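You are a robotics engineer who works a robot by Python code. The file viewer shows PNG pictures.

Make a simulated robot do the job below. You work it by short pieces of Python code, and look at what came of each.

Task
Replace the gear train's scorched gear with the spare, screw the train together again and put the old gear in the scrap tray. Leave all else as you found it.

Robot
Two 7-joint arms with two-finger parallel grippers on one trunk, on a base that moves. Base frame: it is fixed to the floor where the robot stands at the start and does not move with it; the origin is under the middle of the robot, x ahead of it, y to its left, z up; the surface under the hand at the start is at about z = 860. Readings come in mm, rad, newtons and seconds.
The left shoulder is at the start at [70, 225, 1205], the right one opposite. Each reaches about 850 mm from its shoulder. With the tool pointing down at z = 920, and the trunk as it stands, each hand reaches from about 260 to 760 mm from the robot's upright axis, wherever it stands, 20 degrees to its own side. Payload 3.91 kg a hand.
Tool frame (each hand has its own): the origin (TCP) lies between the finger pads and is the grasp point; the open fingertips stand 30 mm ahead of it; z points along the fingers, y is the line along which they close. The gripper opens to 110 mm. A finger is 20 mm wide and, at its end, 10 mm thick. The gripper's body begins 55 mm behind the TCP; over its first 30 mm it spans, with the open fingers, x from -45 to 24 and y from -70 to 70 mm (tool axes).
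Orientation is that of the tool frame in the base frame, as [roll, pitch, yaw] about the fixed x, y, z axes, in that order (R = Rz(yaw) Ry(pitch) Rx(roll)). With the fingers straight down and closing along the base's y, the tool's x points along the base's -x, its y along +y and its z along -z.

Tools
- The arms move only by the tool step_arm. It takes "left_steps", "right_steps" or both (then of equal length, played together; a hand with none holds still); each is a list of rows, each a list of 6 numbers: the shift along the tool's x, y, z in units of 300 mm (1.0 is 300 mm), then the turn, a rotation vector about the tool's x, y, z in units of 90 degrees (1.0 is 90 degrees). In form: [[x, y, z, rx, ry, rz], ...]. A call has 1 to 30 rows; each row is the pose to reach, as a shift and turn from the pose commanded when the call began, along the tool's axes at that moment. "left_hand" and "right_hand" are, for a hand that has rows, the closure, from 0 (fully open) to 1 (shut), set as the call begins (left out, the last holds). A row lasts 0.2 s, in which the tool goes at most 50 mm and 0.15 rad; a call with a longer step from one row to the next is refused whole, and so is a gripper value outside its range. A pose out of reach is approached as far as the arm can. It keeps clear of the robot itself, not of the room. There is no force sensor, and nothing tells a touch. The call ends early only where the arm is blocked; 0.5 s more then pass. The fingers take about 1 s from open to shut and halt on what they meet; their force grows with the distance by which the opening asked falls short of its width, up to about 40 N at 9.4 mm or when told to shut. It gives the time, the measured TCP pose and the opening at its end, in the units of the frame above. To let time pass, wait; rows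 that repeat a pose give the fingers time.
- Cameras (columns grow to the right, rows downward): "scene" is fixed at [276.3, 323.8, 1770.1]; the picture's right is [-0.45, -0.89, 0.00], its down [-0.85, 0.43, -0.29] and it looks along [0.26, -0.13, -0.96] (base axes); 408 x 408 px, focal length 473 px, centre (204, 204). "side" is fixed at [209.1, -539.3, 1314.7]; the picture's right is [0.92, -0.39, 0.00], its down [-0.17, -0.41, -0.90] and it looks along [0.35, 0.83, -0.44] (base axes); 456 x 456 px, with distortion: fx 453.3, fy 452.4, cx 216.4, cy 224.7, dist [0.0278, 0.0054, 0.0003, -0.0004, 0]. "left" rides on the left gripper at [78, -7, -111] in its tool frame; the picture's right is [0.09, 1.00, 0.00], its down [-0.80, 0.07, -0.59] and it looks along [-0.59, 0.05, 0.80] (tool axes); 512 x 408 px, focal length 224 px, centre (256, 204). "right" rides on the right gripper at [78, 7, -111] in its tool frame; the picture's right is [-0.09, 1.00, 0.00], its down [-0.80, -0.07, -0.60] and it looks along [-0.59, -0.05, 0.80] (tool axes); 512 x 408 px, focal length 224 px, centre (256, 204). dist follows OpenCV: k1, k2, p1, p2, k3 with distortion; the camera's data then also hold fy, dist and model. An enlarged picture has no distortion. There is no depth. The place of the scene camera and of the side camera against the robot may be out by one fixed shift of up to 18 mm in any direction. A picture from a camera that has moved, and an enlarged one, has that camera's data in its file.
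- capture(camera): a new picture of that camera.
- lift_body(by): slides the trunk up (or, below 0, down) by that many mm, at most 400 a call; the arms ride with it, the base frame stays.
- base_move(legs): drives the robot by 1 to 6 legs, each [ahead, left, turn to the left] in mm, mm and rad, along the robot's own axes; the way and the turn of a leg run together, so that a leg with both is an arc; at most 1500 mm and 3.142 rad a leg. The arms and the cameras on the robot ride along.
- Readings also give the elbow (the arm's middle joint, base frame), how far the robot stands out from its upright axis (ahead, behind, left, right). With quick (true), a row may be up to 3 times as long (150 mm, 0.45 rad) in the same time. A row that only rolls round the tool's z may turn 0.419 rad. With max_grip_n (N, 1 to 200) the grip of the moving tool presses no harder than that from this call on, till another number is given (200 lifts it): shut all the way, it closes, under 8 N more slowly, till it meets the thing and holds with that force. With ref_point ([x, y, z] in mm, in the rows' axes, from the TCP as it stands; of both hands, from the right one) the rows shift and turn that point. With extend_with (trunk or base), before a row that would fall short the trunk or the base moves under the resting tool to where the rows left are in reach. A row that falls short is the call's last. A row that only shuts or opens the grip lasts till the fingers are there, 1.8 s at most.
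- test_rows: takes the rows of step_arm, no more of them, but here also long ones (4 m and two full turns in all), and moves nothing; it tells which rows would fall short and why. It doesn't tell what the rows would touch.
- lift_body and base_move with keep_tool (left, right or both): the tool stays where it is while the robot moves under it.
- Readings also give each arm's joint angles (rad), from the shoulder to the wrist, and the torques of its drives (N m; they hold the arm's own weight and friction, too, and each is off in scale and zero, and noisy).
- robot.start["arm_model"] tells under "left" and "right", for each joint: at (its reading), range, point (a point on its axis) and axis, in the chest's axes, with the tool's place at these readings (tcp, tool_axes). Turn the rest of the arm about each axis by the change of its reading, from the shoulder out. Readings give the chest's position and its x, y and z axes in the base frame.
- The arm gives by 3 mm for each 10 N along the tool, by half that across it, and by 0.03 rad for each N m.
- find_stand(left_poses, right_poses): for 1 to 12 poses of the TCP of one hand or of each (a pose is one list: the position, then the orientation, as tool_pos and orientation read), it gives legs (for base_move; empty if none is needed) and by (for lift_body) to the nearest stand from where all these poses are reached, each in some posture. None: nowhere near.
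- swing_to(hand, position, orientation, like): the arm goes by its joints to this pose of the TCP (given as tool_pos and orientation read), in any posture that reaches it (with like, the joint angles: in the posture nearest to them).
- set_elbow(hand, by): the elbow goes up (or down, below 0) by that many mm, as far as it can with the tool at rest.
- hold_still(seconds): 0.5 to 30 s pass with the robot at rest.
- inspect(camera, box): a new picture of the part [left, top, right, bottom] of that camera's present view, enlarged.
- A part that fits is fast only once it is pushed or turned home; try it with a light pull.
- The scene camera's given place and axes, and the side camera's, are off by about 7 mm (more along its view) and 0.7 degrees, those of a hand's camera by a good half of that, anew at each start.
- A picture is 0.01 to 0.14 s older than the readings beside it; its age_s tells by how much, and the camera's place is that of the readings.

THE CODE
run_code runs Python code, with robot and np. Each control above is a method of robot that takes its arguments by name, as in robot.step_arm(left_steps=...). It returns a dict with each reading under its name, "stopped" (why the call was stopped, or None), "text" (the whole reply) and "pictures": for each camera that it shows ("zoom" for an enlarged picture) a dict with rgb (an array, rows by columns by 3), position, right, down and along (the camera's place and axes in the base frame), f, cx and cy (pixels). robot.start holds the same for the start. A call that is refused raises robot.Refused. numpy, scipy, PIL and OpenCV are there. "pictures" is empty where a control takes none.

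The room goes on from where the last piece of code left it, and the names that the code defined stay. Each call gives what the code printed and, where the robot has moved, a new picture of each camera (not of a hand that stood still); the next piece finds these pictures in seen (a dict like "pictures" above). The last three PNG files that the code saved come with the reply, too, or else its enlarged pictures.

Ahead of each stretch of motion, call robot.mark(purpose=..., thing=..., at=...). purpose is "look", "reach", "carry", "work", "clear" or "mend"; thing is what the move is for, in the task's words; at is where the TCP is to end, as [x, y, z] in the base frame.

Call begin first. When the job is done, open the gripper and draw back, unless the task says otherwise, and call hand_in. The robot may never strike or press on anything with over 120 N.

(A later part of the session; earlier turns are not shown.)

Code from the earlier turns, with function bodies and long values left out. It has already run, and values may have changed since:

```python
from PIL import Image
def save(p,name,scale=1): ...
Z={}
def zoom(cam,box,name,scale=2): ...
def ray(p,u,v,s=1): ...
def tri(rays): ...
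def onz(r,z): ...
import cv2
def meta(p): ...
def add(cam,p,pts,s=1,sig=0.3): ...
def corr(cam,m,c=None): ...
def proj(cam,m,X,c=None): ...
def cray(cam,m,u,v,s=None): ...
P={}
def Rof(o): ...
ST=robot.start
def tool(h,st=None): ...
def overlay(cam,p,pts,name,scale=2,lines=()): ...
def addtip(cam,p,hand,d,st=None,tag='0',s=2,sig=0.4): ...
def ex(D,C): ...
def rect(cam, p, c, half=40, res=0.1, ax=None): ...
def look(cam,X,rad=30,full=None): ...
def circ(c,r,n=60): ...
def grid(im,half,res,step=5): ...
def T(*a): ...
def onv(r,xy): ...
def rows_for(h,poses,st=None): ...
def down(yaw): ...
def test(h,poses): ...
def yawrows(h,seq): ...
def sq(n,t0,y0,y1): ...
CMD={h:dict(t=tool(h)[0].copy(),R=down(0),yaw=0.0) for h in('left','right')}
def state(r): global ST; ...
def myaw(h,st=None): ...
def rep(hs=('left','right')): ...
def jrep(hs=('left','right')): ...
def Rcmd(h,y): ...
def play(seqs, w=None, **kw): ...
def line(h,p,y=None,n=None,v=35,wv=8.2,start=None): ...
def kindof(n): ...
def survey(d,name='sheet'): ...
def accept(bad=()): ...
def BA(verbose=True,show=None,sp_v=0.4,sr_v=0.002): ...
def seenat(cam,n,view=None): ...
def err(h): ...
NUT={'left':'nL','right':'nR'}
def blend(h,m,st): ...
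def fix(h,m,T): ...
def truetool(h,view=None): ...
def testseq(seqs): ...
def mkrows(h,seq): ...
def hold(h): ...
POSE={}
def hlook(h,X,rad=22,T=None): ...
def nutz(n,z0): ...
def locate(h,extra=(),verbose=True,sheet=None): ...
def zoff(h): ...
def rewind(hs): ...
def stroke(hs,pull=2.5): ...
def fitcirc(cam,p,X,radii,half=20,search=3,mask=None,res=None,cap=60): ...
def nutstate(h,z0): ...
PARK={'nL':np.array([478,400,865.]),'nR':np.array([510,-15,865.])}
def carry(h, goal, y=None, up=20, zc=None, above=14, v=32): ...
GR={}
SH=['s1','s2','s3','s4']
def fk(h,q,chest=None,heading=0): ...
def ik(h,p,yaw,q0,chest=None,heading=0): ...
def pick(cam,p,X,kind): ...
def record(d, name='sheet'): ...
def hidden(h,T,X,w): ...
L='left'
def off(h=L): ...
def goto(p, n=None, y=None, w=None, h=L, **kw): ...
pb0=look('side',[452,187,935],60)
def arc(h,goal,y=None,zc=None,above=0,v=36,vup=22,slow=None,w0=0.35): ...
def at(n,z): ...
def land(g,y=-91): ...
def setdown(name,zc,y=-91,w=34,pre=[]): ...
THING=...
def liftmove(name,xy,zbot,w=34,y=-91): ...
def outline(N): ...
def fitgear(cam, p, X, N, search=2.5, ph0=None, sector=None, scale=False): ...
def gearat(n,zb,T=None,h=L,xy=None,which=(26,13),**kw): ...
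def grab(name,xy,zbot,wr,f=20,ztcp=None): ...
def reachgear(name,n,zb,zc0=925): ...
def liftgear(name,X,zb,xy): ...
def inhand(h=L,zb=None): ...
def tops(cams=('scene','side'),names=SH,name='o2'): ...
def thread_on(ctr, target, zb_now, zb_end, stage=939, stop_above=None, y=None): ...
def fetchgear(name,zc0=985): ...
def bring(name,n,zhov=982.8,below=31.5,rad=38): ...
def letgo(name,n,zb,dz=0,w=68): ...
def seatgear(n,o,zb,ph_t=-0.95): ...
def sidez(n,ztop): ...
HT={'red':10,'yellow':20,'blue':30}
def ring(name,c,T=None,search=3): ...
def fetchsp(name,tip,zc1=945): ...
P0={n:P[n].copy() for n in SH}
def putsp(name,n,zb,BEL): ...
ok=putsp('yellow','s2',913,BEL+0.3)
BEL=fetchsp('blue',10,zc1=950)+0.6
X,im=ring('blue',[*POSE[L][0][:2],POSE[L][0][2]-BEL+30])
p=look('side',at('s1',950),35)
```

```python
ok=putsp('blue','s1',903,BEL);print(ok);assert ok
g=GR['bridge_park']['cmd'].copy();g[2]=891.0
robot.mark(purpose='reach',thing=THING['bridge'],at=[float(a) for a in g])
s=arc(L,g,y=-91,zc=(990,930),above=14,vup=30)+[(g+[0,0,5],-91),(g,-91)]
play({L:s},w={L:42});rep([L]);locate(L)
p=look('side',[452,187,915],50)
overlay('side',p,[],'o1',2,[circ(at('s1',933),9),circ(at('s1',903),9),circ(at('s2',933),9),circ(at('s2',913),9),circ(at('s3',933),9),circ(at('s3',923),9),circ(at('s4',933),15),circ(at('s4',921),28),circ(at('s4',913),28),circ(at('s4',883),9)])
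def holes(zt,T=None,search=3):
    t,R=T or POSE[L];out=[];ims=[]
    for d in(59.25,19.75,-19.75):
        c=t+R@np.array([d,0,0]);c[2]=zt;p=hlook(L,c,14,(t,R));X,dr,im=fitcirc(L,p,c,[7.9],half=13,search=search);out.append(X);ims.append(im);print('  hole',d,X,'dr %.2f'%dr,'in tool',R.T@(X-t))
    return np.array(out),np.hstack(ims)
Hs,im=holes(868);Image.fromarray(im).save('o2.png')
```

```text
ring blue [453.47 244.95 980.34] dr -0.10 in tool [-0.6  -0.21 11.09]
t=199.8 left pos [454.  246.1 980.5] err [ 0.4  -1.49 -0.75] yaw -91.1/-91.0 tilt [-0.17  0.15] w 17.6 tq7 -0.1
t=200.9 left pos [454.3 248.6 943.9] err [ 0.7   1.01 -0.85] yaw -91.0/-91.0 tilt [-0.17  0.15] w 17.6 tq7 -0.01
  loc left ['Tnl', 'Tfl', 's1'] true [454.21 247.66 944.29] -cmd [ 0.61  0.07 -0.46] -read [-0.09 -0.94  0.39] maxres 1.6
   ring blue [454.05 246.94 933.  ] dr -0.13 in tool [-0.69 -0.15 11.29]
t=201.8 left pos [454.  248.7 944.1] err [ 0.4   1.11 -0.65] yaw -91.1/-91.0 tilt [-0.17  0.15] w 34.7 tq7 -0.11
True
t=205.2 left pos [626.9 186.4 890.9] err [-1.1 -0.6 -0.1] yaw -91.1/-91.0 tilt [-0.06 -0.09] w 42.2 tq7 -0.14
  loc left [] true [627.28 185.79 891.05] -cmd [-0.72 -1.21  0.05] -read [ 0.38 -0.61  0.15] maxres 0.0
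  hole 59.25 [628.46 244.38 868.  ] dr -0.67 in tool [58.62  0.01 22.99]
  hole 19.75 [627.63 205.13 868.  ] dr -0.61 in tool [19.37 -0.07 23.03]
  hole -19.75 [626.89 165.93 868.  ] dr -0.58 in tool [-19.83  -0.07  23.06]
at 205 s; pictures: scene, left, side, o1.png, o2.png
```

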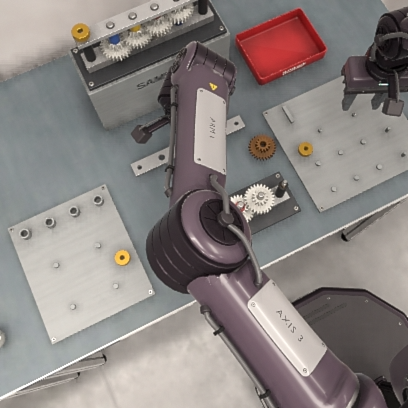

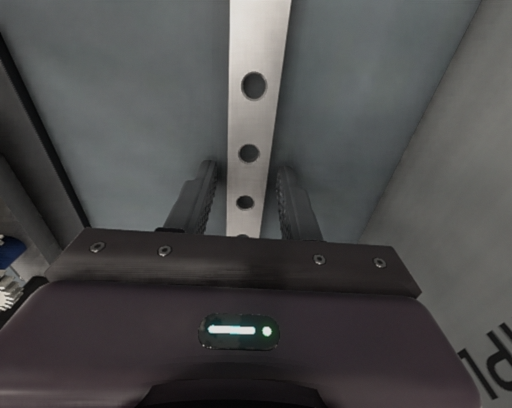

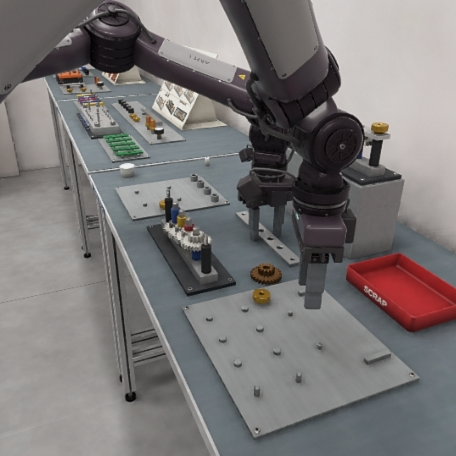

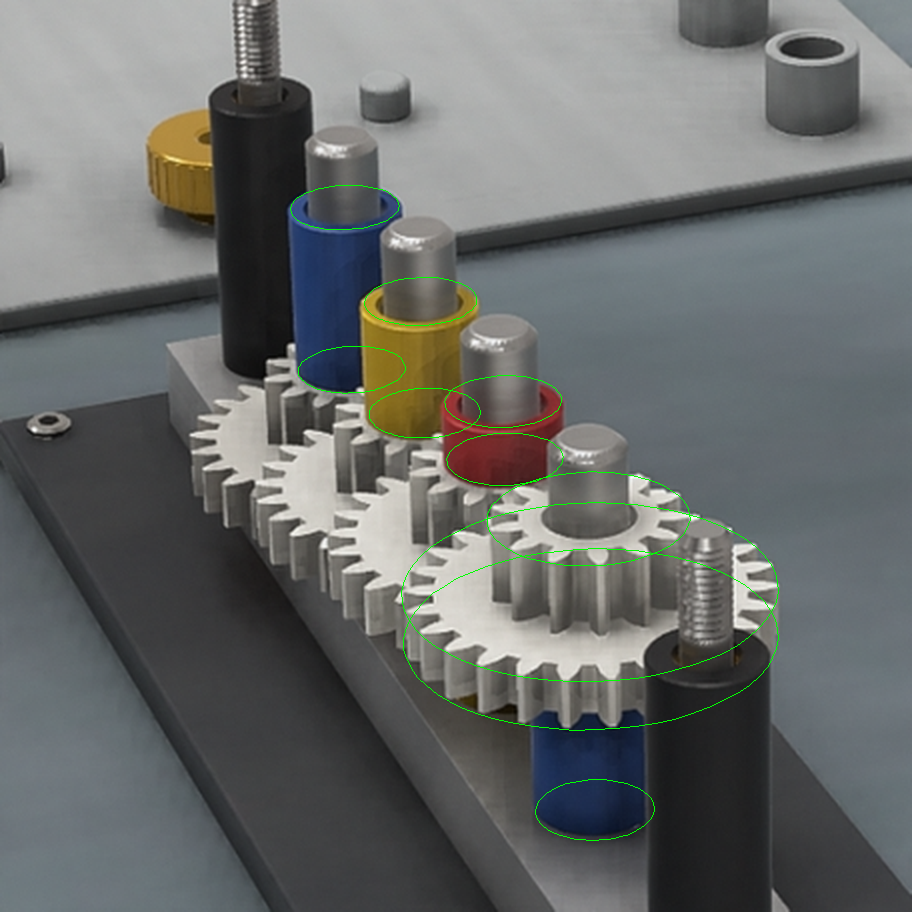

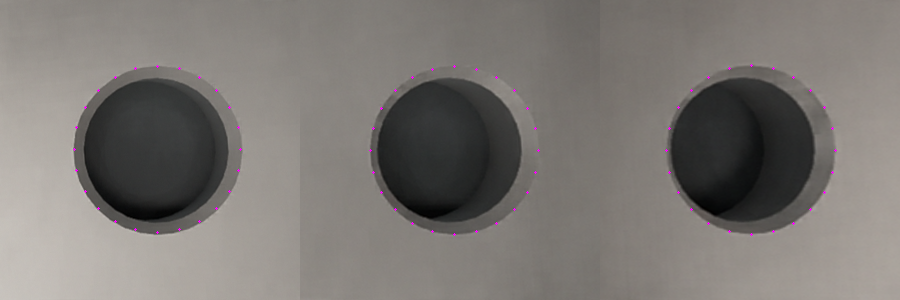

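```python
play({L:[(CMD[L]['t']+[0,-0.5,-0.4],-91)]},w={L:0},max_grip_n=200);rep([L]);locate(L)
def holes2(z_in,T=None):
    t,R=T or POSE[L]
    for it in range(2):
        out=[];ims=[]
        for d in(59.25,19.75,-19.75):
            c=t+R@np.array([d,0,z_in]);p=hlook(L,c,14,(t,R));X,dr,im=fitcirc(L,p,c,[7.3],half=13,search=2.5);out.append(X);ims.append(im)
        out=np.array(out);sp=np.linalg.norm(out[0]-out[2])/2
        if it==0: z_in=(z_in+112.5)*39.52/sp-112.5
    q=(out-t)@R;u=(out[0]-out[2])/np.linalg.norm(out[0]-out[2]);ctr=(out[1]+out[2])/2
    print('  holes in tool',q.ravel(),'spacing %.2f'%sp,'centre',ctr,'dir %.2f'%np.degrees(np.arctan2(-u[0],u[1])))
    return ctr,np.degrees(np.arctan2(-u[0],u[1])),z_in,np.hstack(ims)
ctr,dr_,zin,im=holes2(23.5)
assert 25<ST['left_grip_width']<29
MID=(P['nL']+P['nR'])/2;print(MID)
robot.mark(purpose='carry',thing=THING['bridge']+' (back onto the shafts)',at=[452.4,187.1,966])
g=np.array([MID[0],MID[1]-0.3,959.5+zin+8])
s=arc(L,g,zc=(950,g[2]+8),above=0,vup=24,v=28)
print(np.array([[*p,y] for p,y in s]))
for p,y in s:
    if p[0]<452+14+12+10: assert p[2]-zin-8>957
play({L:s});rep([L]);locate(L,sheet='o3')
ctr,dr_,zin,im=holes2(zin);Image.fromarray(im).save('o2.png')
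save(look('side',[452,170,950],85),'o1.png',2)
```

```text
t=206.5 left pos [627.2 186.2 889.1] err [-0.8 -0.3 -1.5] yaw -91.1/-91.0 tilt [-0.06 -0.09] w 27.4 tq7 -0.1
  loc left [] true [627.14 185.52 889.85] -cmd [-0.86 -0.98 -0.75] -read [-0.06 -0.68  0.75] maxres 0.0
  holes in tool [ 59.    -0.25  23.12  19.65  -0.22  23.12 -19.85  -0.23  23.12] spacing 39.42 centre [626.92 185.39 866.73] dir -1.08
[452.41 187.07 958.01]
[[ 628.    186.5   913.77  -91.  ]
 [ 628.    186.5   936.94  -91.  ]
 [ 627.05  186.5   957.18  -91.  ]
 [ 615.57  186.52  974.8   -91.  ]
 [ 592.93  186.55  988.89  -91.  ]
 [ 567.45  186.59  997.85  -91.  ]
 [ 541.06  186.63 1003.64  -91.  ]
 [ 514.25  186.67 1007.02  -91.  ]
 [ 487.24  186.71 1007.98  -91.  ]
 [ 461.45  186.75 1005.12  -91.  ]
 [ 452.41  186.77  990.62  -91.  ]]
t=209.8 left pos [453.1 187.1 989.4] err [ 0.69  0.33 -1.22] yaw -91.1/-91.0 tilt [-0.17  0.04] w 27.4 tq7 -0.06
  loc left [] true [452.4  186.76 989.64] -cmd [-0.01 -0.01 -0.98] -read [-0.7  -0.34  0.24] maxres 0.0
  holes in tool [ 59.17  -0.27  23.28  19.52  -0.21  23.28 -19.91  -0.19  23.28] spacing 39.54 centre [452.18 186.51 966.36] dir -1.07
at 210 s; pictures: scene, left, side, o2.png, o1.png
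```

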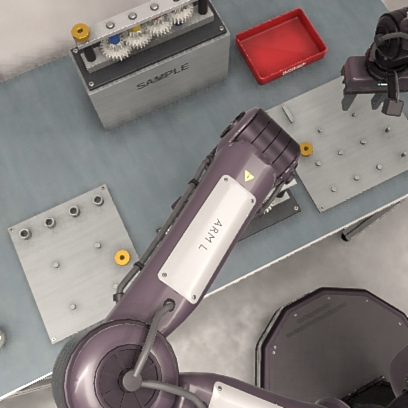

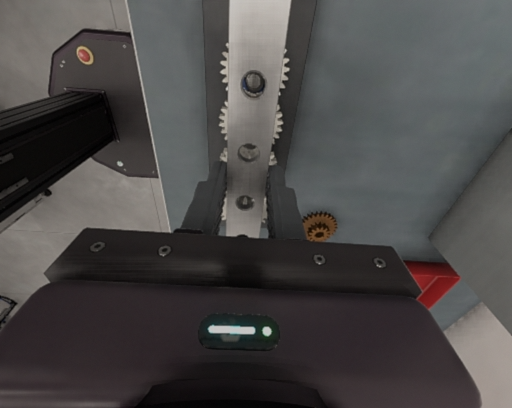

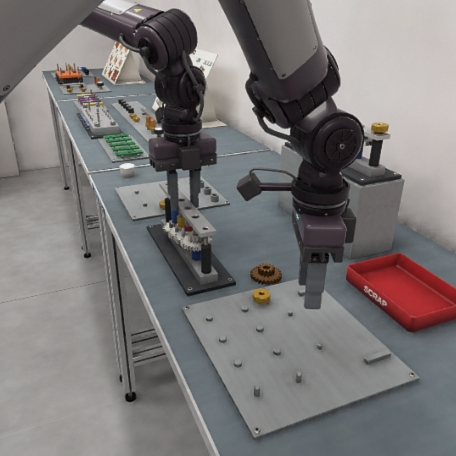

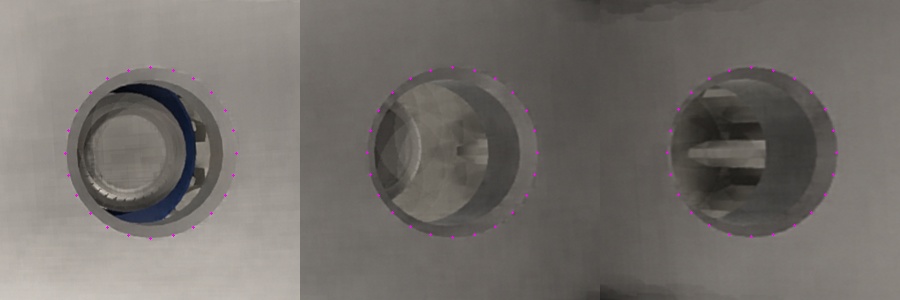

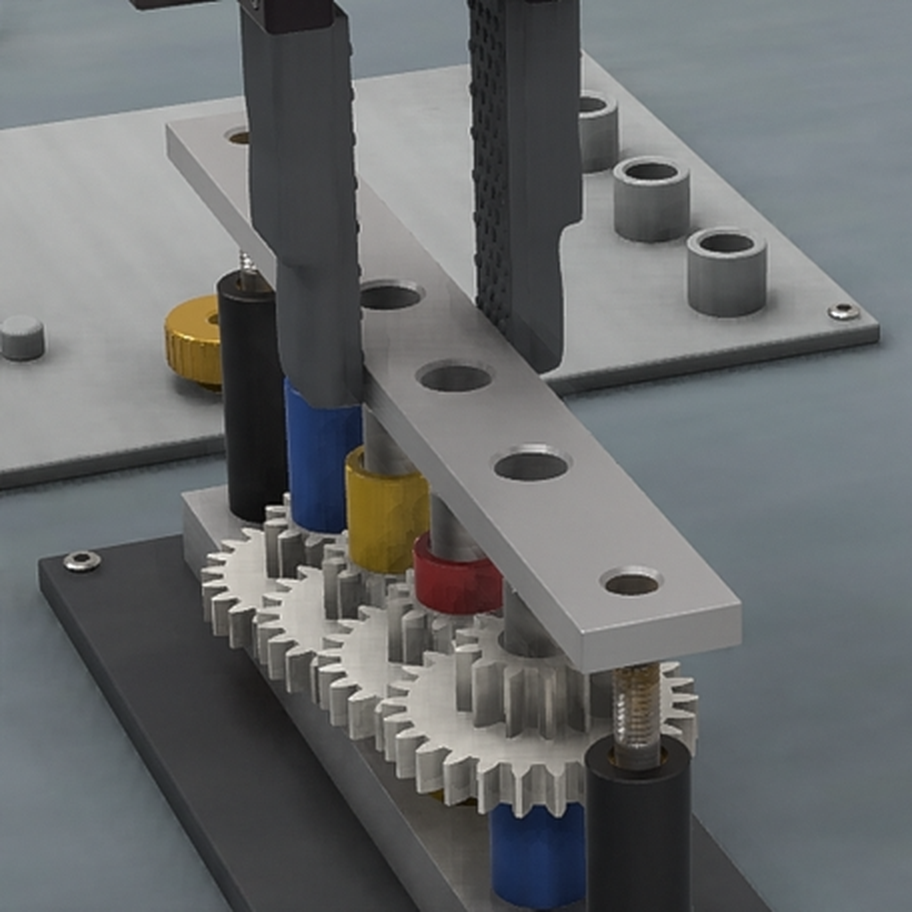

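```python
p=hlook(L,P['s1'],11,POSE[L]);X,rr,im1=pick(L,p,P['s1'],'shaft');print('s1 seen',X,'map',P['s1'],'diff',X-P['s1'])
ims=[cv2.resize(im1,(300,300))]
zt=ctr[2]
for nm,c,r_ in(('hR',at('nR',zt),5.3),('h4',np.r_[P0['s4'][:2],zt],7.3),('h3',np.r_[P0['s3'][:2],zt],7.3)):
    p=look('side',c,14);X,dr,im=fitcirc('side',p,c,[r_],half=13,search=3);ims.append(im);print(nm,X,'diff',X-c,dr)
Image.fromarray(np.hstack(ims)).save('o2.png')
# the right stud, from the earlier side picture of the open train
c=at('nR',954.3);X,dr,im=fitcirc('side',Z['open_side'],c,[2.9],half=8,search=2.5);print('studR',X,X-c,dr)
c=at('nR',954.3);X,dr,im2=fitcirc('side',pb0,c,[2.9],half=8,search=2.5);print('studR',X,X-c,dr)
Image.fromarray(np.hstack([im,im2])).save('o3.png')
```

```text
s1 seen [453.32 245.12 945.99] map [453.54 246.67 945.99] diff [-0.22 -1.55  0.  ]
hR [450.24  80.59 966.36] diff [-0.31  1.33  0.  ] -0.005966429430459812
h4 [451.21 129.01 966.36] diff [-0.13  1.11  0.  ] -0.06789207751807065
h3 [451.73 168.68 966.36] diff [-0.27  1.15  0.  ] 0.0025964519254073745
studR [450.35  79.26 954.3 ] [-0.2 -0.   0. ] 0.1322386759872164
studR [450.33  79.18 954.3 ] [-0.22 -0.09  0.  ] 0.10207004276758794
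at 210 s; pictures: o2.png, o3.png
```

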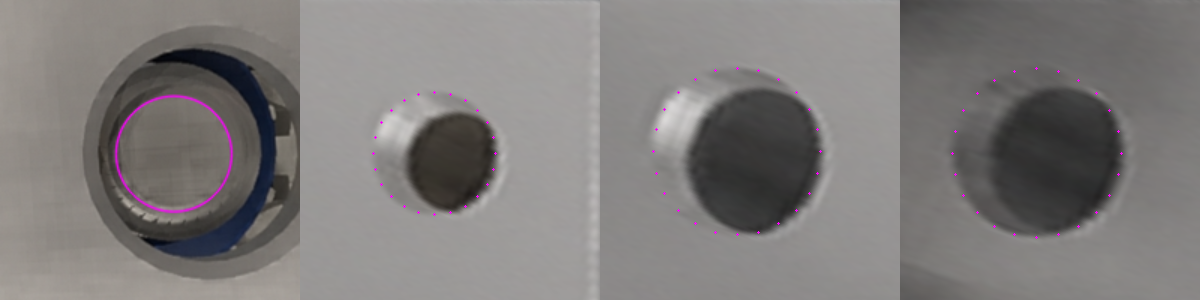

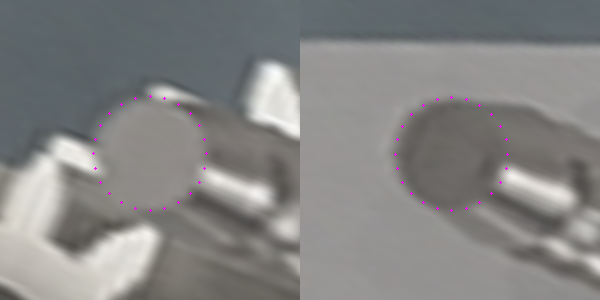

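```python
c=CMD[L]['t']+[0.05,-0.95,0];zb=ctr[2]-8;e0=POSE[L][0][2]-CMD[L]['t'][2]
zof=lambda z:c+[0,0,z-zb]
def brz():
    out=[]
    for nm,xy,r_ in(('h4',P0['s4'],7.3),):
        z0=ST['left_tool_pos'][2]-23.3;cc=np.r_[xy[:2],z0];p=look('side',cc,14);X,dr,im=fitcirc('side',p,cc,[r_],half=13,search=4);out.append(onv(cray('side',p,*proj('side',p,X)),xy))
    print('  bridge top at hole 4',out[0],'expected',ST['left_tool_pos'][2]-23.3);return out[0][2]
play({L:[(zof(z),-91) for z in(957,954.5,952,949.5)]});rep([L]);z=brz()
if err(L)[2]-e0<2.5 and z<949.5+8+2.5:
    play({L:[(zof(z),-91) for z in(947,945,943,941)]});rep([L]);z=brz()
    if err(L)[2]-e0<2.5 and z<941+8+2.5:
        play({L:[(zof(z),-91) for z in(937,934.5,932.8)]});rep([L]);z=brz()
save(look('side',[452,170,935],85),'o1.png',2)
```

```text
t=210.8 left pos [453.1 185.5 981.4] err [ 0.64 -0.32 -0.36] yaw -91.1/-91.0 tilt [-0.17  0.04] w 27.4 tq7 -0.03
  bridge top at hole 4 [451.68 127.77 958.02] expected 958.1
t=212.1 left pos [452. 185. 973.] err [-0.46 -0.82 -0.26] yaw -91.1/-91.0 tilt [-0.17  0.04] w 27.4 tq7 -0.1
  bridge top at hole 4 [451.46 127.85 949.6 ] expected 949.7
t=212.8 left pos [452.8 186.  964.8] err [ 0.34  0.18 -0.26] yaw -91.1/-91.0 tilt [-0.06  0.03] w 27.4 tq7 -0.06
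  bridge top at hole 4 [451.81 127.72 942.56] expected 941.5
at 213 s; pictures: scene, left, side, o1.png
```

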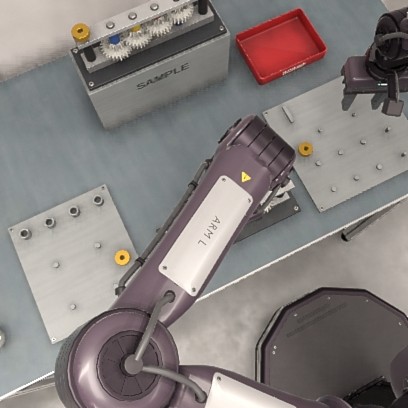

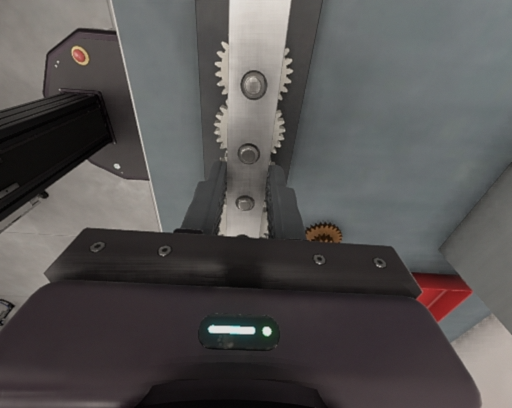

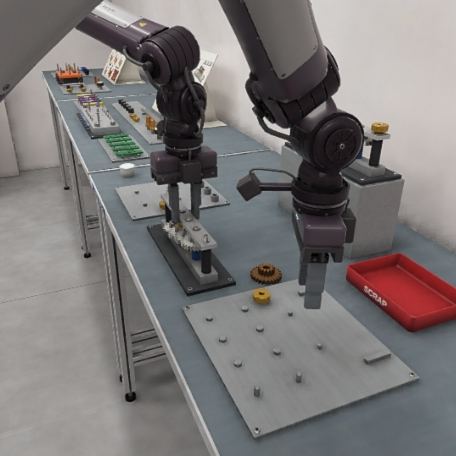

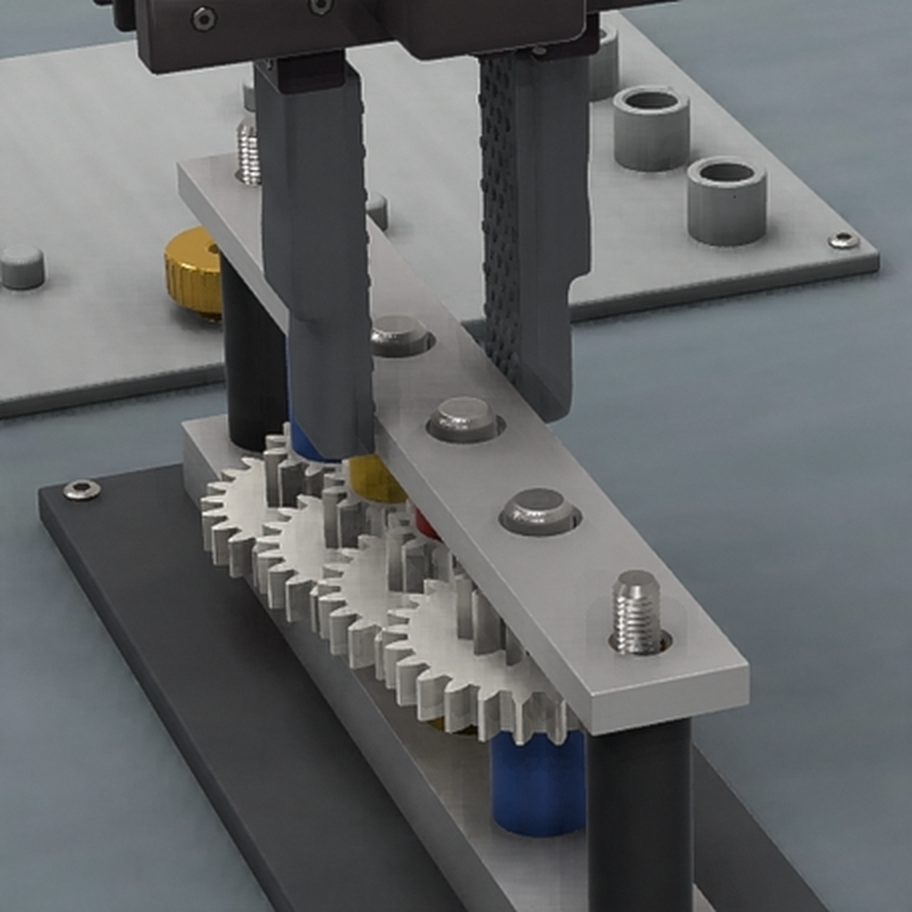

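```python
robot.mark(purpose='clear',thing=THING['bridge'],at=[452.4,187,1000])
play({L:hold(L)},w={L:44});rep([L]);locate(L,SH)
p=look('side',[452,187,935],60)
A=np.asarray(pb0['rgb']);B=np.asarray(p['rgb']);print(pb0['cx'],p['cx'],pb0['cy'],p['cy'])
Image.fromarray(np.hstack([A,B]).astype(np.uint8)).resize((1824,912),Image.LANCZOS).save('o1.png')
for n in NUT.values():
    pp=look('scene',PARK[n],20);X,dr,im=fitcirc('scene',pp,PARK[n],[5.1,13.6],half=18);print(n,PARK[n],X)
Rr='right'
def reachnuts():
    gl=np.array([*PARK['nL'][:2],899.2]);gr=np.array([*PARK['nR'][:2],899.2])-[-1.2,-2.2,1.2]
    a=arc(L,gl,y=-10,zc=(1000,955),above=14,vup=30)+[(gl+[0,0,5],-10),(gl,-10)]
    b=arc(Rr,gr,y=-12,zc=(960,935),above=14,vup=30,v=20)+[(gr+[0,0,5],-12),(gr,-12)]
    b=[(CMD[Rr]['t'].copy(),CMD[Rr]['yaw'])]*(len(a)-len(b))+b
    return a,b
a,b=reachnuts();print(np.array([[*p,y] for p,y in a]));print(np.array([[*p,y] for p,y in b]))
print(testseq({L:a,Rr:b}))
ex_l=[(np.array([*PARK['nL'][:2],1000.]),-10),(np.array([*PARK['nL'][:2],899.]),-10),(np.array([*PARK['nL'][:2],1000.]),-10),(at('nL',1000),-5),(at('nL',980),-5)]+[(at('nL',980),y) for y in np.linspace(-5,-290,13)[1:]]+[(at('nL',980),y) for y in np.linspace(-290,-5,13)[1:]]
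ex_r=[(np.array([*PARK['nR'][:2],980.]),-12),(np.array([*PARK['nR'][:2],899.]),-12),(np.array([*PARK['nR'][:2],1000.]),-12),(at('nR',1000),-5),(at('nR',980),-5)]+[(at('nR',980),y) for y in np.linspace(-5,-290,13)[1:]]
print(testseq({L:ex_l[:17],Rr:ex_r}))
```

```text
t=213.6 left pos [453.9 184.3 965.4] err [ 1.44 -1.52  0.34] yaw -91.1/-91.0 tilt [-0.05  0.21] w 44.1 tq7 -0.01
  loc left ['s1', 's2', 's3'] true [454.16 186.41 964.52] -cmd [ 1.7   0.59 -0.54] -read [ 0.26  2.11 -0.88] maxres 1.7
415.9 415.9 262.1 262.1
nL [477.18 398.64 881.  ] [477.43 398.64 881.  ]
nR [508.57 -14.39 881.  ] [508.7  -14.78 881.  ]
[[ 452.46  185.82  994.65  -91.  ]
 [ 453.73  196.75 1006.5   -86.36]
 [ 456.21  218.1  1009.08  -78.91]
 [ 458.79  240.33 1009.45  -71.21]
 [ 461.37  262.54 1008.52  -63.52]
 [ 463.95  284.68 1006.54  -55.82]
 [ 466.5   306.71 1003.51  -48.13]
 [ 469.04  328.55  999.3   -40.43]
 [ 471.54  350.04  993.59  -32.74]
 [ 473.95  370.79  985.62  -25.04]
 [ 475.97  388.22  974.69  -17.92]
 [ 477.05  397.49  961.71  -12.35]
 [ 477.18  398.64  941.61  -10.  ]
 [ 477.18  398.64  913.2   -10.  ]
 [ 477.18  398.64  904.2   -10.  ]
 [ 477.18  398.64  899.2   -10.  ]]
[[ 520.   -120.    975.    -25.  ]
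 [ 520.   -120.    975.    -25.  ]
 [ 520.   -120.    975.    -25.  ]
 [ 520.   -120.    975.    -25.  ]
 [ 520.   -120.    975.    -25.  ]
 [ 518.86 -107.97  983.48  -23.47]
 [ 516.99  -88.32  984.48  -21.56]
 [ 515.14  -68.79  981.84  -19.66]
 [ 513.34  -49.87  976.33  -17.75]
 [ 511.67  -32.28  967.45  -15.84]
 [ 510.37  -18.52  954.5   -14.01]
 [ 509.82  -12.8   941.26  -12.61]
 [ 509.77  -12.19  927.85  -12.  ]
 [ 509.77  -12.19  912.    -12.  ]
 [ 509.77  -12.19  903.    -12.  ]
 [ 509.77  -12.19  898.    -12.  ]]
every row is in reach
every row is in reach
at 214 s; pictures: scene, left, side, o1.png
```

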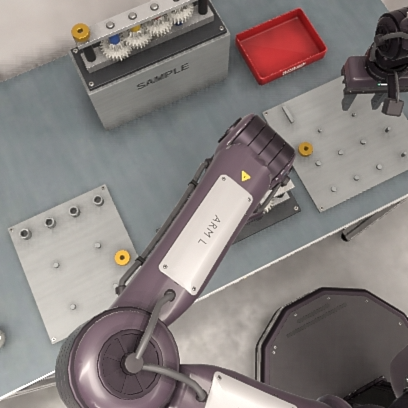

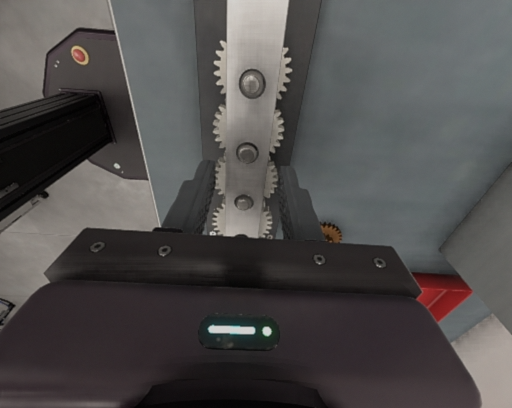

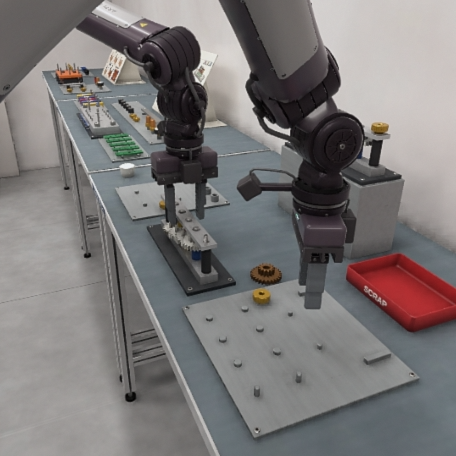

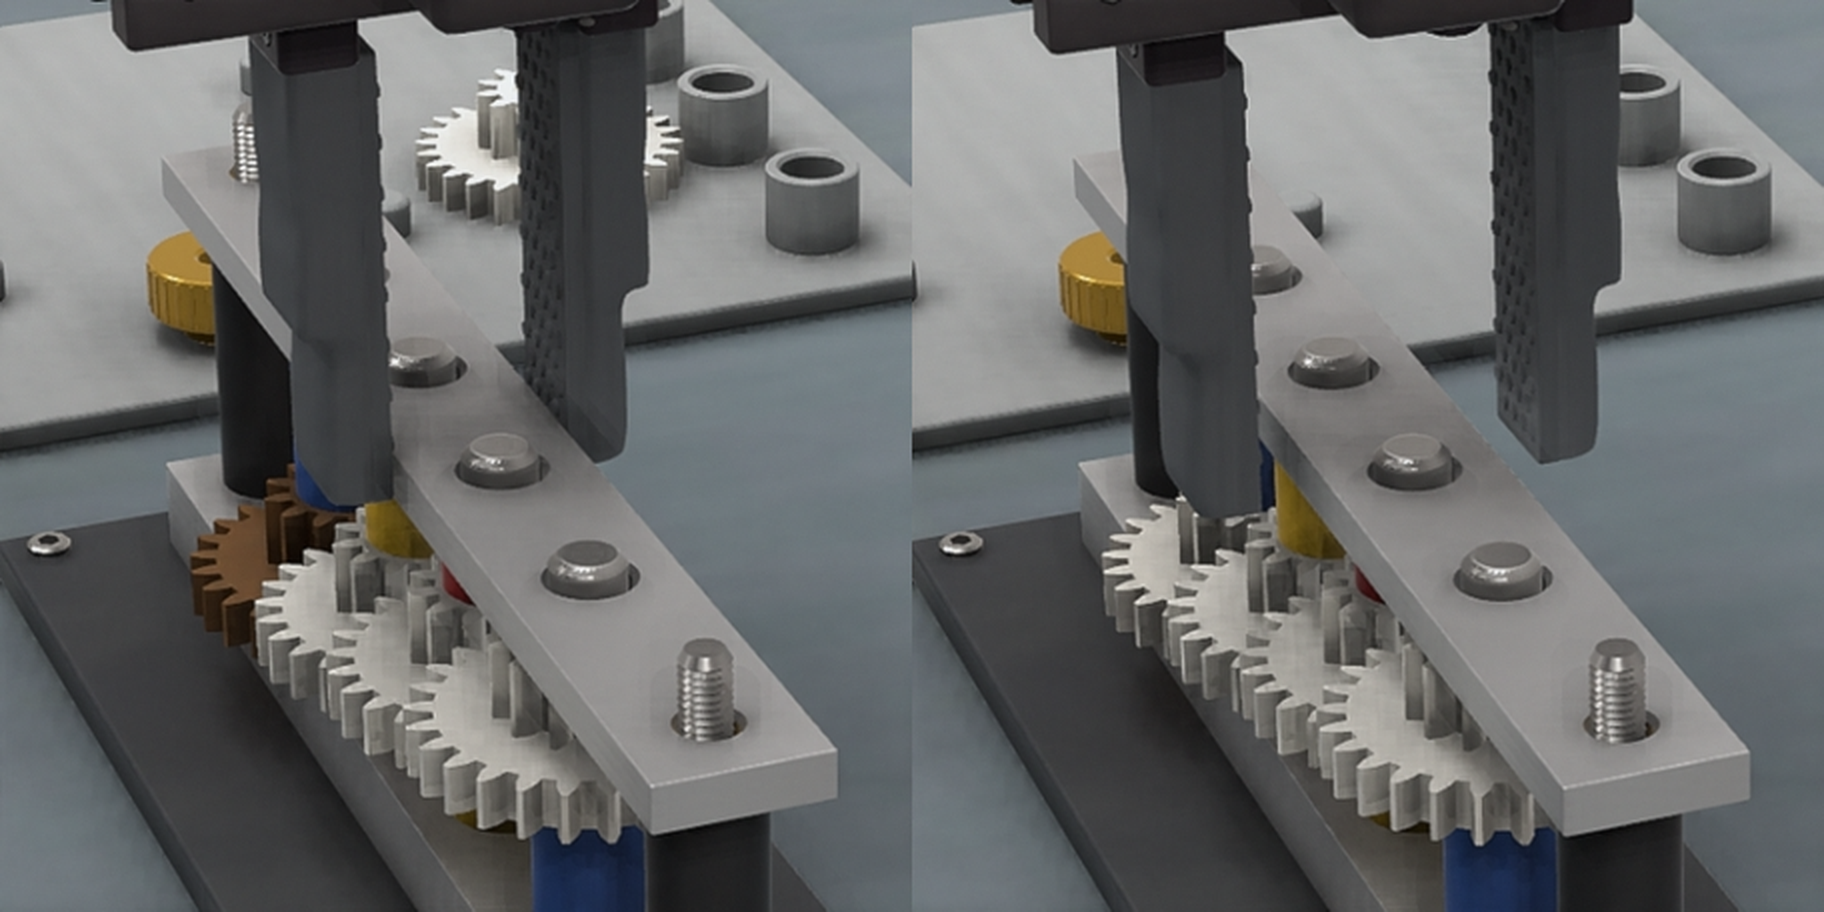

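```python
robot.mark(purpose='reach',thing='the two thumb nuts',at=[477,398.6,899])
b=arc(Rr,b[-1][0],y=-12,zc=(960,935),above=14,vup=30,v=12.5)+b[-2:];print(len(a),len(b))
if len(b)<len(a): b=[(CMD[Rr]['t'].copy(),CMD[Rr]['yaw'])]*(len(a)-len(b))+b
play({L:a,Rr:b},w={L:44,Rr:44});rep();jrep()
PEGS={'left':['gnr','gfr'],'right':['p21','p11','p22','p12']}
def nutin(h,ztop,search=3):
    t,R=POSE[h];c=np.array([*t[:2],ztop]);p=hlook(h,c,20,POSE[h]);X,dr,im=fitcirc(h,p,c,[5.1],half=16,search=search)
    print('   nut',h,X,'dr %.2f'%dr,'in tool',R.T@(X-t));return X,im
NX={};ims=[]
for h in NUT:
    locate(h,PEGS[h]);NX[h],im=nutin(h,881);ims.append(im)
Image.fromarray(np.hstack(ims)).save('o1.png')
```

```text
16 17
t=217.5 left pos [475.9 398.8 897.1] err [-1.28  0.16 -2.1 ] yaw -9.8/-10.0 tilt [-0.11  0.25] w 44.1 tq7 -0.13
t=217.5 right pos [509.2 -14.5 899. ] err [-0.57 -2.31  1.  ] yaw -11.8/-12.0 tilt [-0.31  0.07] w 44.6 tq7 -0.06
left q [ 2.    1.09 -2.29  1.64 -1.22  0.17  1.91] elbow [210.6, 484.1, 1260.6] chest [5.9, 2.4, 1204.6]
right q [ 2.1  -0.07 -2.49  1.54 -0.62  0.55 -2.88] elbow [339.0, -190.5, 1340.8] chest [5.9, 2.4, 1204.6]
  loc left ['Tnl', 'Tfl', 'Lnr', 'gnr'] true [476.05 399.64 897.62] -cmd [-1.13  1.   -1.58] -read [0.15 0.84 0.52] maxres 0.6
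   nut left [477.14 398.57 881.  ] dr -0.07 in tool [-1.31 -0.84 16.62]
  loc right ['Tfr', 'p21', 'p22', 'p12'] true [509.28 -13.68 899.24] -cmd [-0.48 -1.49  1.24] -read [0.08 0.82 0.24] maxres 1.1
   nut right [508.56 -14.2  881.  ] dr -0.05 in tool [ 0.61 -0.59 18.24]
at 218 s; pictures: scene, right, left, side, o1.png
```

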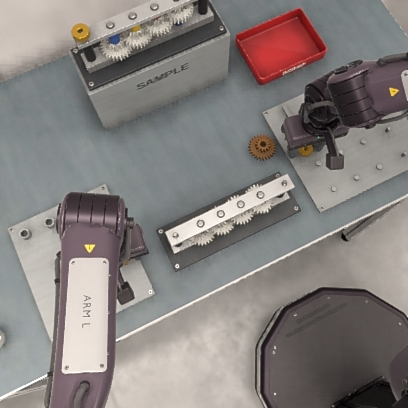

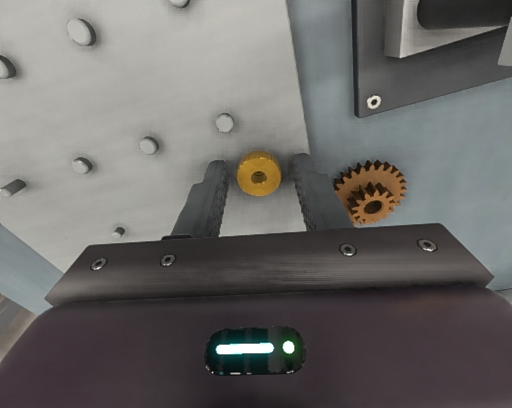

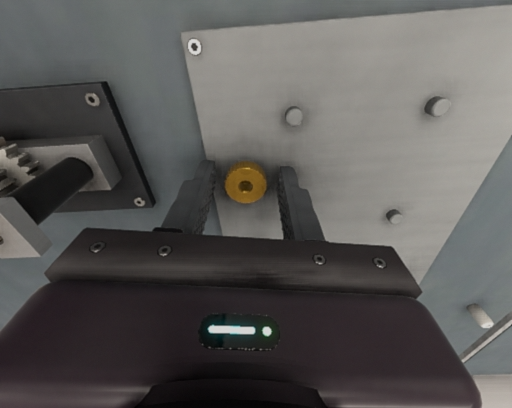

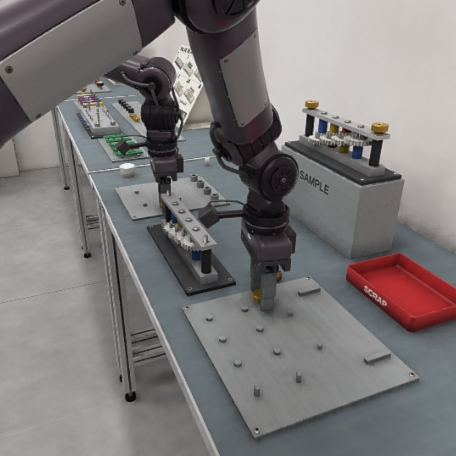

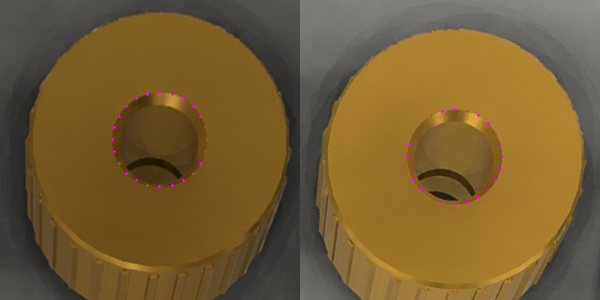

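```python
play({h:[(CMD[h]['t']+np.r_[NX[h][:2],898.9]-POSE[h][0],CMD[h]['yaw'])] for h in NUT},w={L:0,Rr:0});rep()
ZIN={}
for h in NUT:
    locate(h,PEGS[h]);X,im=nutin(h,881);ZIN[h]=POSE[h][0][2]-881
    assert 24<ST[h+'_grip_width']<29
robot.mark(purpose='carry',thing='the two thumb nuts (onto the studs)',at=[454.3,294.9,992])
OFF={L:np.array([0.2,0.8,0]),Rr:np.array([-0.3,-2.0,1.1])}
seqs={}
for h in NUT:
    g=at(NUT[h],959.0+16+ZIN[h])-OFF[h]
    seqs[h]=arc(h,g,y=-5,zc=(975,g[2]+6),above=0,vup=26,v=24)
    q=np.array([CMD[h]['t']]+[p for p,y in seqs[h]]);print(np.c_[q,np.linalg.norm(q[:,:2]-g[:2],axis=1)])
    for p in q:
        d=np.linalg.norm(p[:2]-g[:2])
        if 3<d<55: assert p[2]-35>957,(h,p)
play(seqs);rep();jrep()
ims=[]
for h in NUT:
    locate(h,SH);NX[h],im=nutin(h,POSE[h][0][2]-ZIN[h]);ims.append(im);print(h,'nut - stud',NX[h]-P[NUT[h]])
Image.fromarray(np.hstack(ims)).save('o2.png')
save(look('side',at('nR',958),25),'o1.png',2)
```

```text
t=218.6 left pos [478.7 398.1 900.2] err [ 0.43  0.53 -0.28] yaw -9.8/-10.0 tilt [-0.21  0.33] w 26.9 tq7 -0.08
t=218.6 right pos [508.5 -15.3 897.9] err [-0.54 -2.58  0.24] yaw -11.8/-12.0 tilt [-0.37  0.08] w 26.7 tq7 -0.07
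  loc left ['Tnl', 'Tfl', 'Lnr', 'gnr'] true [478.22 398.58 899.39] -cmd [-0.06  1.   -1.09] -read [-0.48  0.48 -0.81] maxres 0.7
   nut left [477.87 398.43 881.  ] dr -0.02 in tool [ 0.24 -0.15 18.39]
  loc right ['Tfr', 'p21', 'p22', 'p12'] true [508.01 -14.42 898.46] -cmd [-1.03 -1.71  0.8 ] -read [-0.49  0.88  0.56] maxres 1.8
   nut right [508.55 -14.54 881.  ] dr -0.03 in tool [-0.57  0.11 17.46]
[[ 478.27  397.57  900.48  106.3 ]
 [ 478.27  397.57  925.92  106.3 ]
 [ 478.27  397.57  951.36  106.3 ]
 [ 478.26  397.52  975.97  106.24]
 [ 476.25  388.9   991.     97.39]
 [ 471.54  368.76 1001.77   76.71]
 [ 466.36  346.6  1007.45   53.95]
 [ 461.04  323.85 1009.6    30.59]
 [ 455.82  301.53 1006.83    7.66]
 [ 454.07  294.07  993.39    0.  ]]
[[ 509.04  -12.72  897.66  110.54]
 [ 509.04  -12.72  921.12  110.54]
 [ 509.04  -12.72  944.58  110.54]
 [ 509.04  -12.72  968.05  110.54]
 [ 507.19   -9.73  984.57  107.03]
 [ 498.45    4.38  996.3    90.42]
 [ 487.63   21.86 1003.03   69.87]
 [ 476.4    40.   1006.67   48.54]
 [ 465.02   58.38 1007.6    26.92]
 [ 454.13   75.97 1004.14    6.22]
 [ 450.85   81.27  991.36    0.  ]]
t=221.1 left pos [455.5 293.8 991.8] err [ 1.43 -0.27 -1.59] yaw -5.1/-5.0 tilt [-0.07  0.24] w 26.9 tq7 -0.13
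t=221.1 right pos [450.7  77.8 992.1] err [-0.15 -3.47  0.74] yaw -5.0/-5.0 tilt [0.29 0.26] w 26.7 tq7 -0.01
left q [ 2.19  0.98 -2.18  1.91 -1.39  0.28  2.33] elbow [224.8, 466.5, 1298.1] chest [5.1, 2.0, 1207.3]
right q [ 2.31 -0.18 -2.27  1.59 -0.7   0.71 -2.79] elbow [296.0, -156.6, 1392.8] chest [5.1, 2.0, 1207.3]
  loc left ['Tnl', 'Lnr', 's1', 's2', 's3', 's4'] true [454.47 294.41 992.25] -cmd [ 0.39  0.34 -1.14] -read [-1.03  0.61  0.45] maxres 11.2
   nut left [454.15 294.23 973.86] dr -0.03 in tool [ 0.24 -0.16 18.39]
left nut - stud [-0.13 -0.64 15.59]
  loc right ['Tnr', 'Rnl', 's2', 's3', 's4'] true [450.81  78.1  992.24] -cmd [-0.04 -3.16  0.88] -read [0.11 0.3  0.14] maxres 7.9
   nut right [451.44  78.25 974.78] dr -0.11 in tool [-0.71  0.13 17.45]
right nut - stud [ 0.89 -1.01 17.03]
at 221 s; pictures: scene, right, left, side, o2.png, o1.png
```

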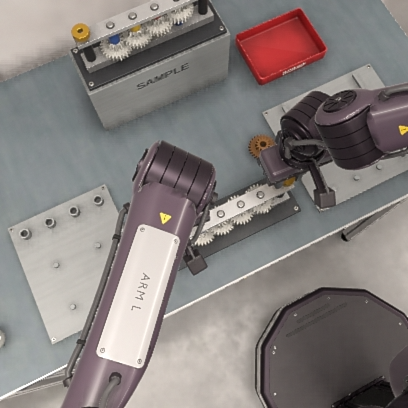

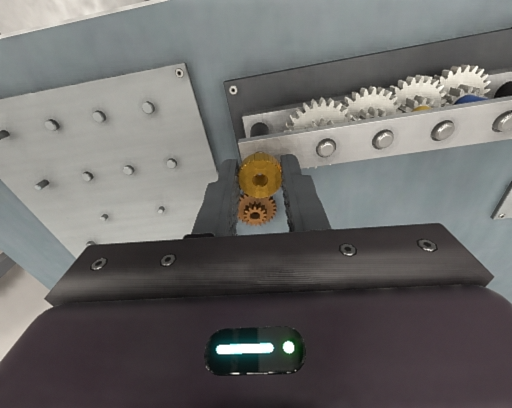

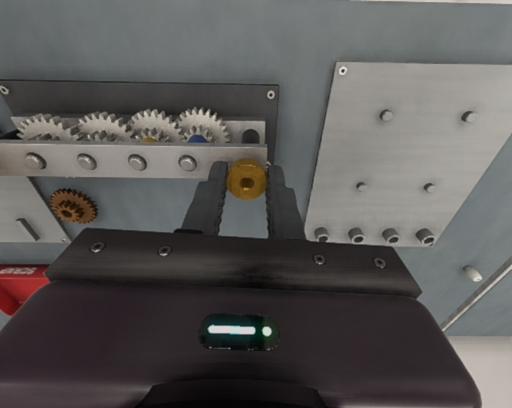

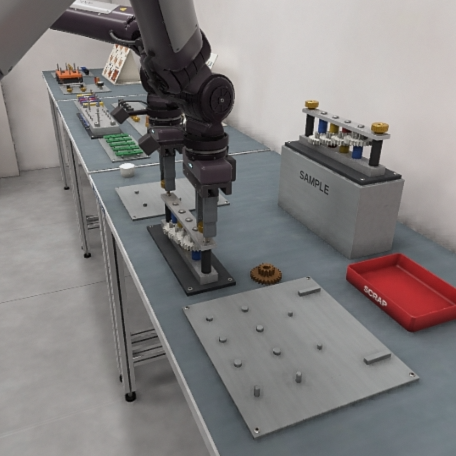

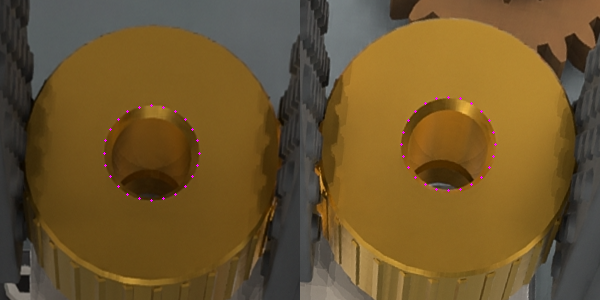

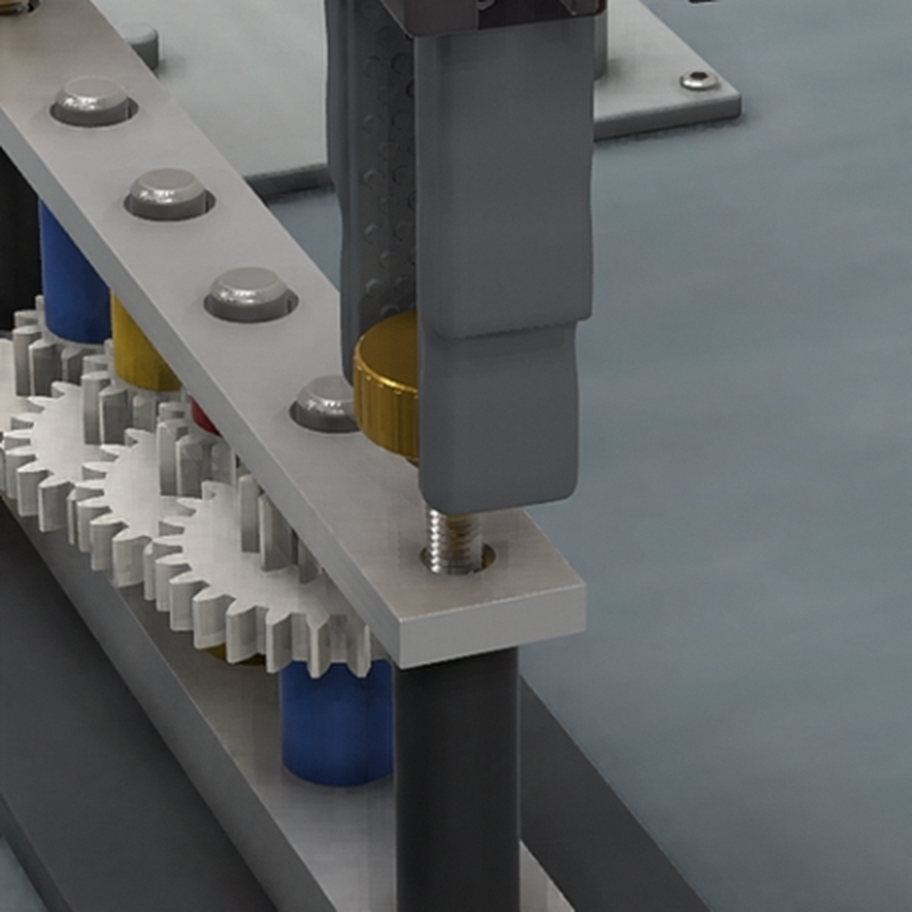

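```python
for n in SH: P[n]=P0[n]+[0.3,0,0]
seqs={}
for h in NUT:
    locate(h);NX[h],im=nutin(h,POSE[h][0][2]-ZIN[h])
    c=CMD[h]['t']+np.r_[P[NUT[h]][:2]-NX[h][:2],0];zt=NX[h][2]
    seqs[h]=[(c+[0,0,z-zt],-5) for z in(972.3,969.5,966.5,964,P[NUT[h]][2]+3.8)]
play(seqs);rep()
def nutz2(h):
    t,R=locate(h,verbose=False);n=NUT[h];c=np.array([*P[n][:2],t[2]-ZIN[h]]);p=hlook(h,c,22,POSE[h]);X,dr,im=fitcirc(h,p,c,[5.1],half=16)
    Xv=onv(cray(h,p,*proj(h,p,X)),P[n]);print('  nut',h,Xv,'above seat %.2f'%(Xv[2]-P[n][2]),'tcp',t,'true-cmd',t-CMD[h]['t'],'in tool',R.T@(X-t));return Xv[2]-P[n][2],im
Image.fromarray(np.hstack([nutz2(h)[1] for h in NUT])).save('o2.png')
save(look('side',at('nR',958),25),'o1.png',2)
```

```text
loc left ['Tnl', 'Lnr'] true [454.26 294.01 992.3 ] -cmd [ 0.18 -0.06 -1.09] -read [-1.24  0.21  0.5 ] maxres 0.6
   nut left [453.95 293.84 973.91] dr -0.02 in tool [ 0.23 -0.18 18.39]
  loc right ['Tnr', 'Rnl'] true [450.71  78.25 992.3 ] -cmd [-0.14 -3.01  0.94] -read [0.01 0.45 0.2 ] maxres 0.2
   nut right [451.34  78.4  974.84] dr -0.12 in tool [-0.71  0.14 17.45]
t=222.4 left pos [455.1 294.2 980.3] err [ 0.71 -0.9  -1.24] yaw -5.1/-5.0 tilt [-0.07  0.24] w 26.9 tq7 -0.13
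t=222.4 right pos [449.3  78.8 980.3] err [-0.76 -3.33  2.23] yaw -5.1/-5.0 tilt [-0.09  0.01] w 26.7 tq7 -0.07
  nut left [454.29 295.11 963.37] above seat 5.10 tcp [454.99 295.17 981.1 ] true-cmd [ 0.6   0.07 -0.44] in tool [ 0.23 -0.11 18.39]
  nut right [450.55  79.25 962.73] above seat 4.99 tcp [449.86  79.16 980.38] true-cmd [-0.2  -2.97  2.31] in tool [-0.58  0.15 17.46]
at 222 s; pictures: scene, right, left, side, o2.png, o1.png
```

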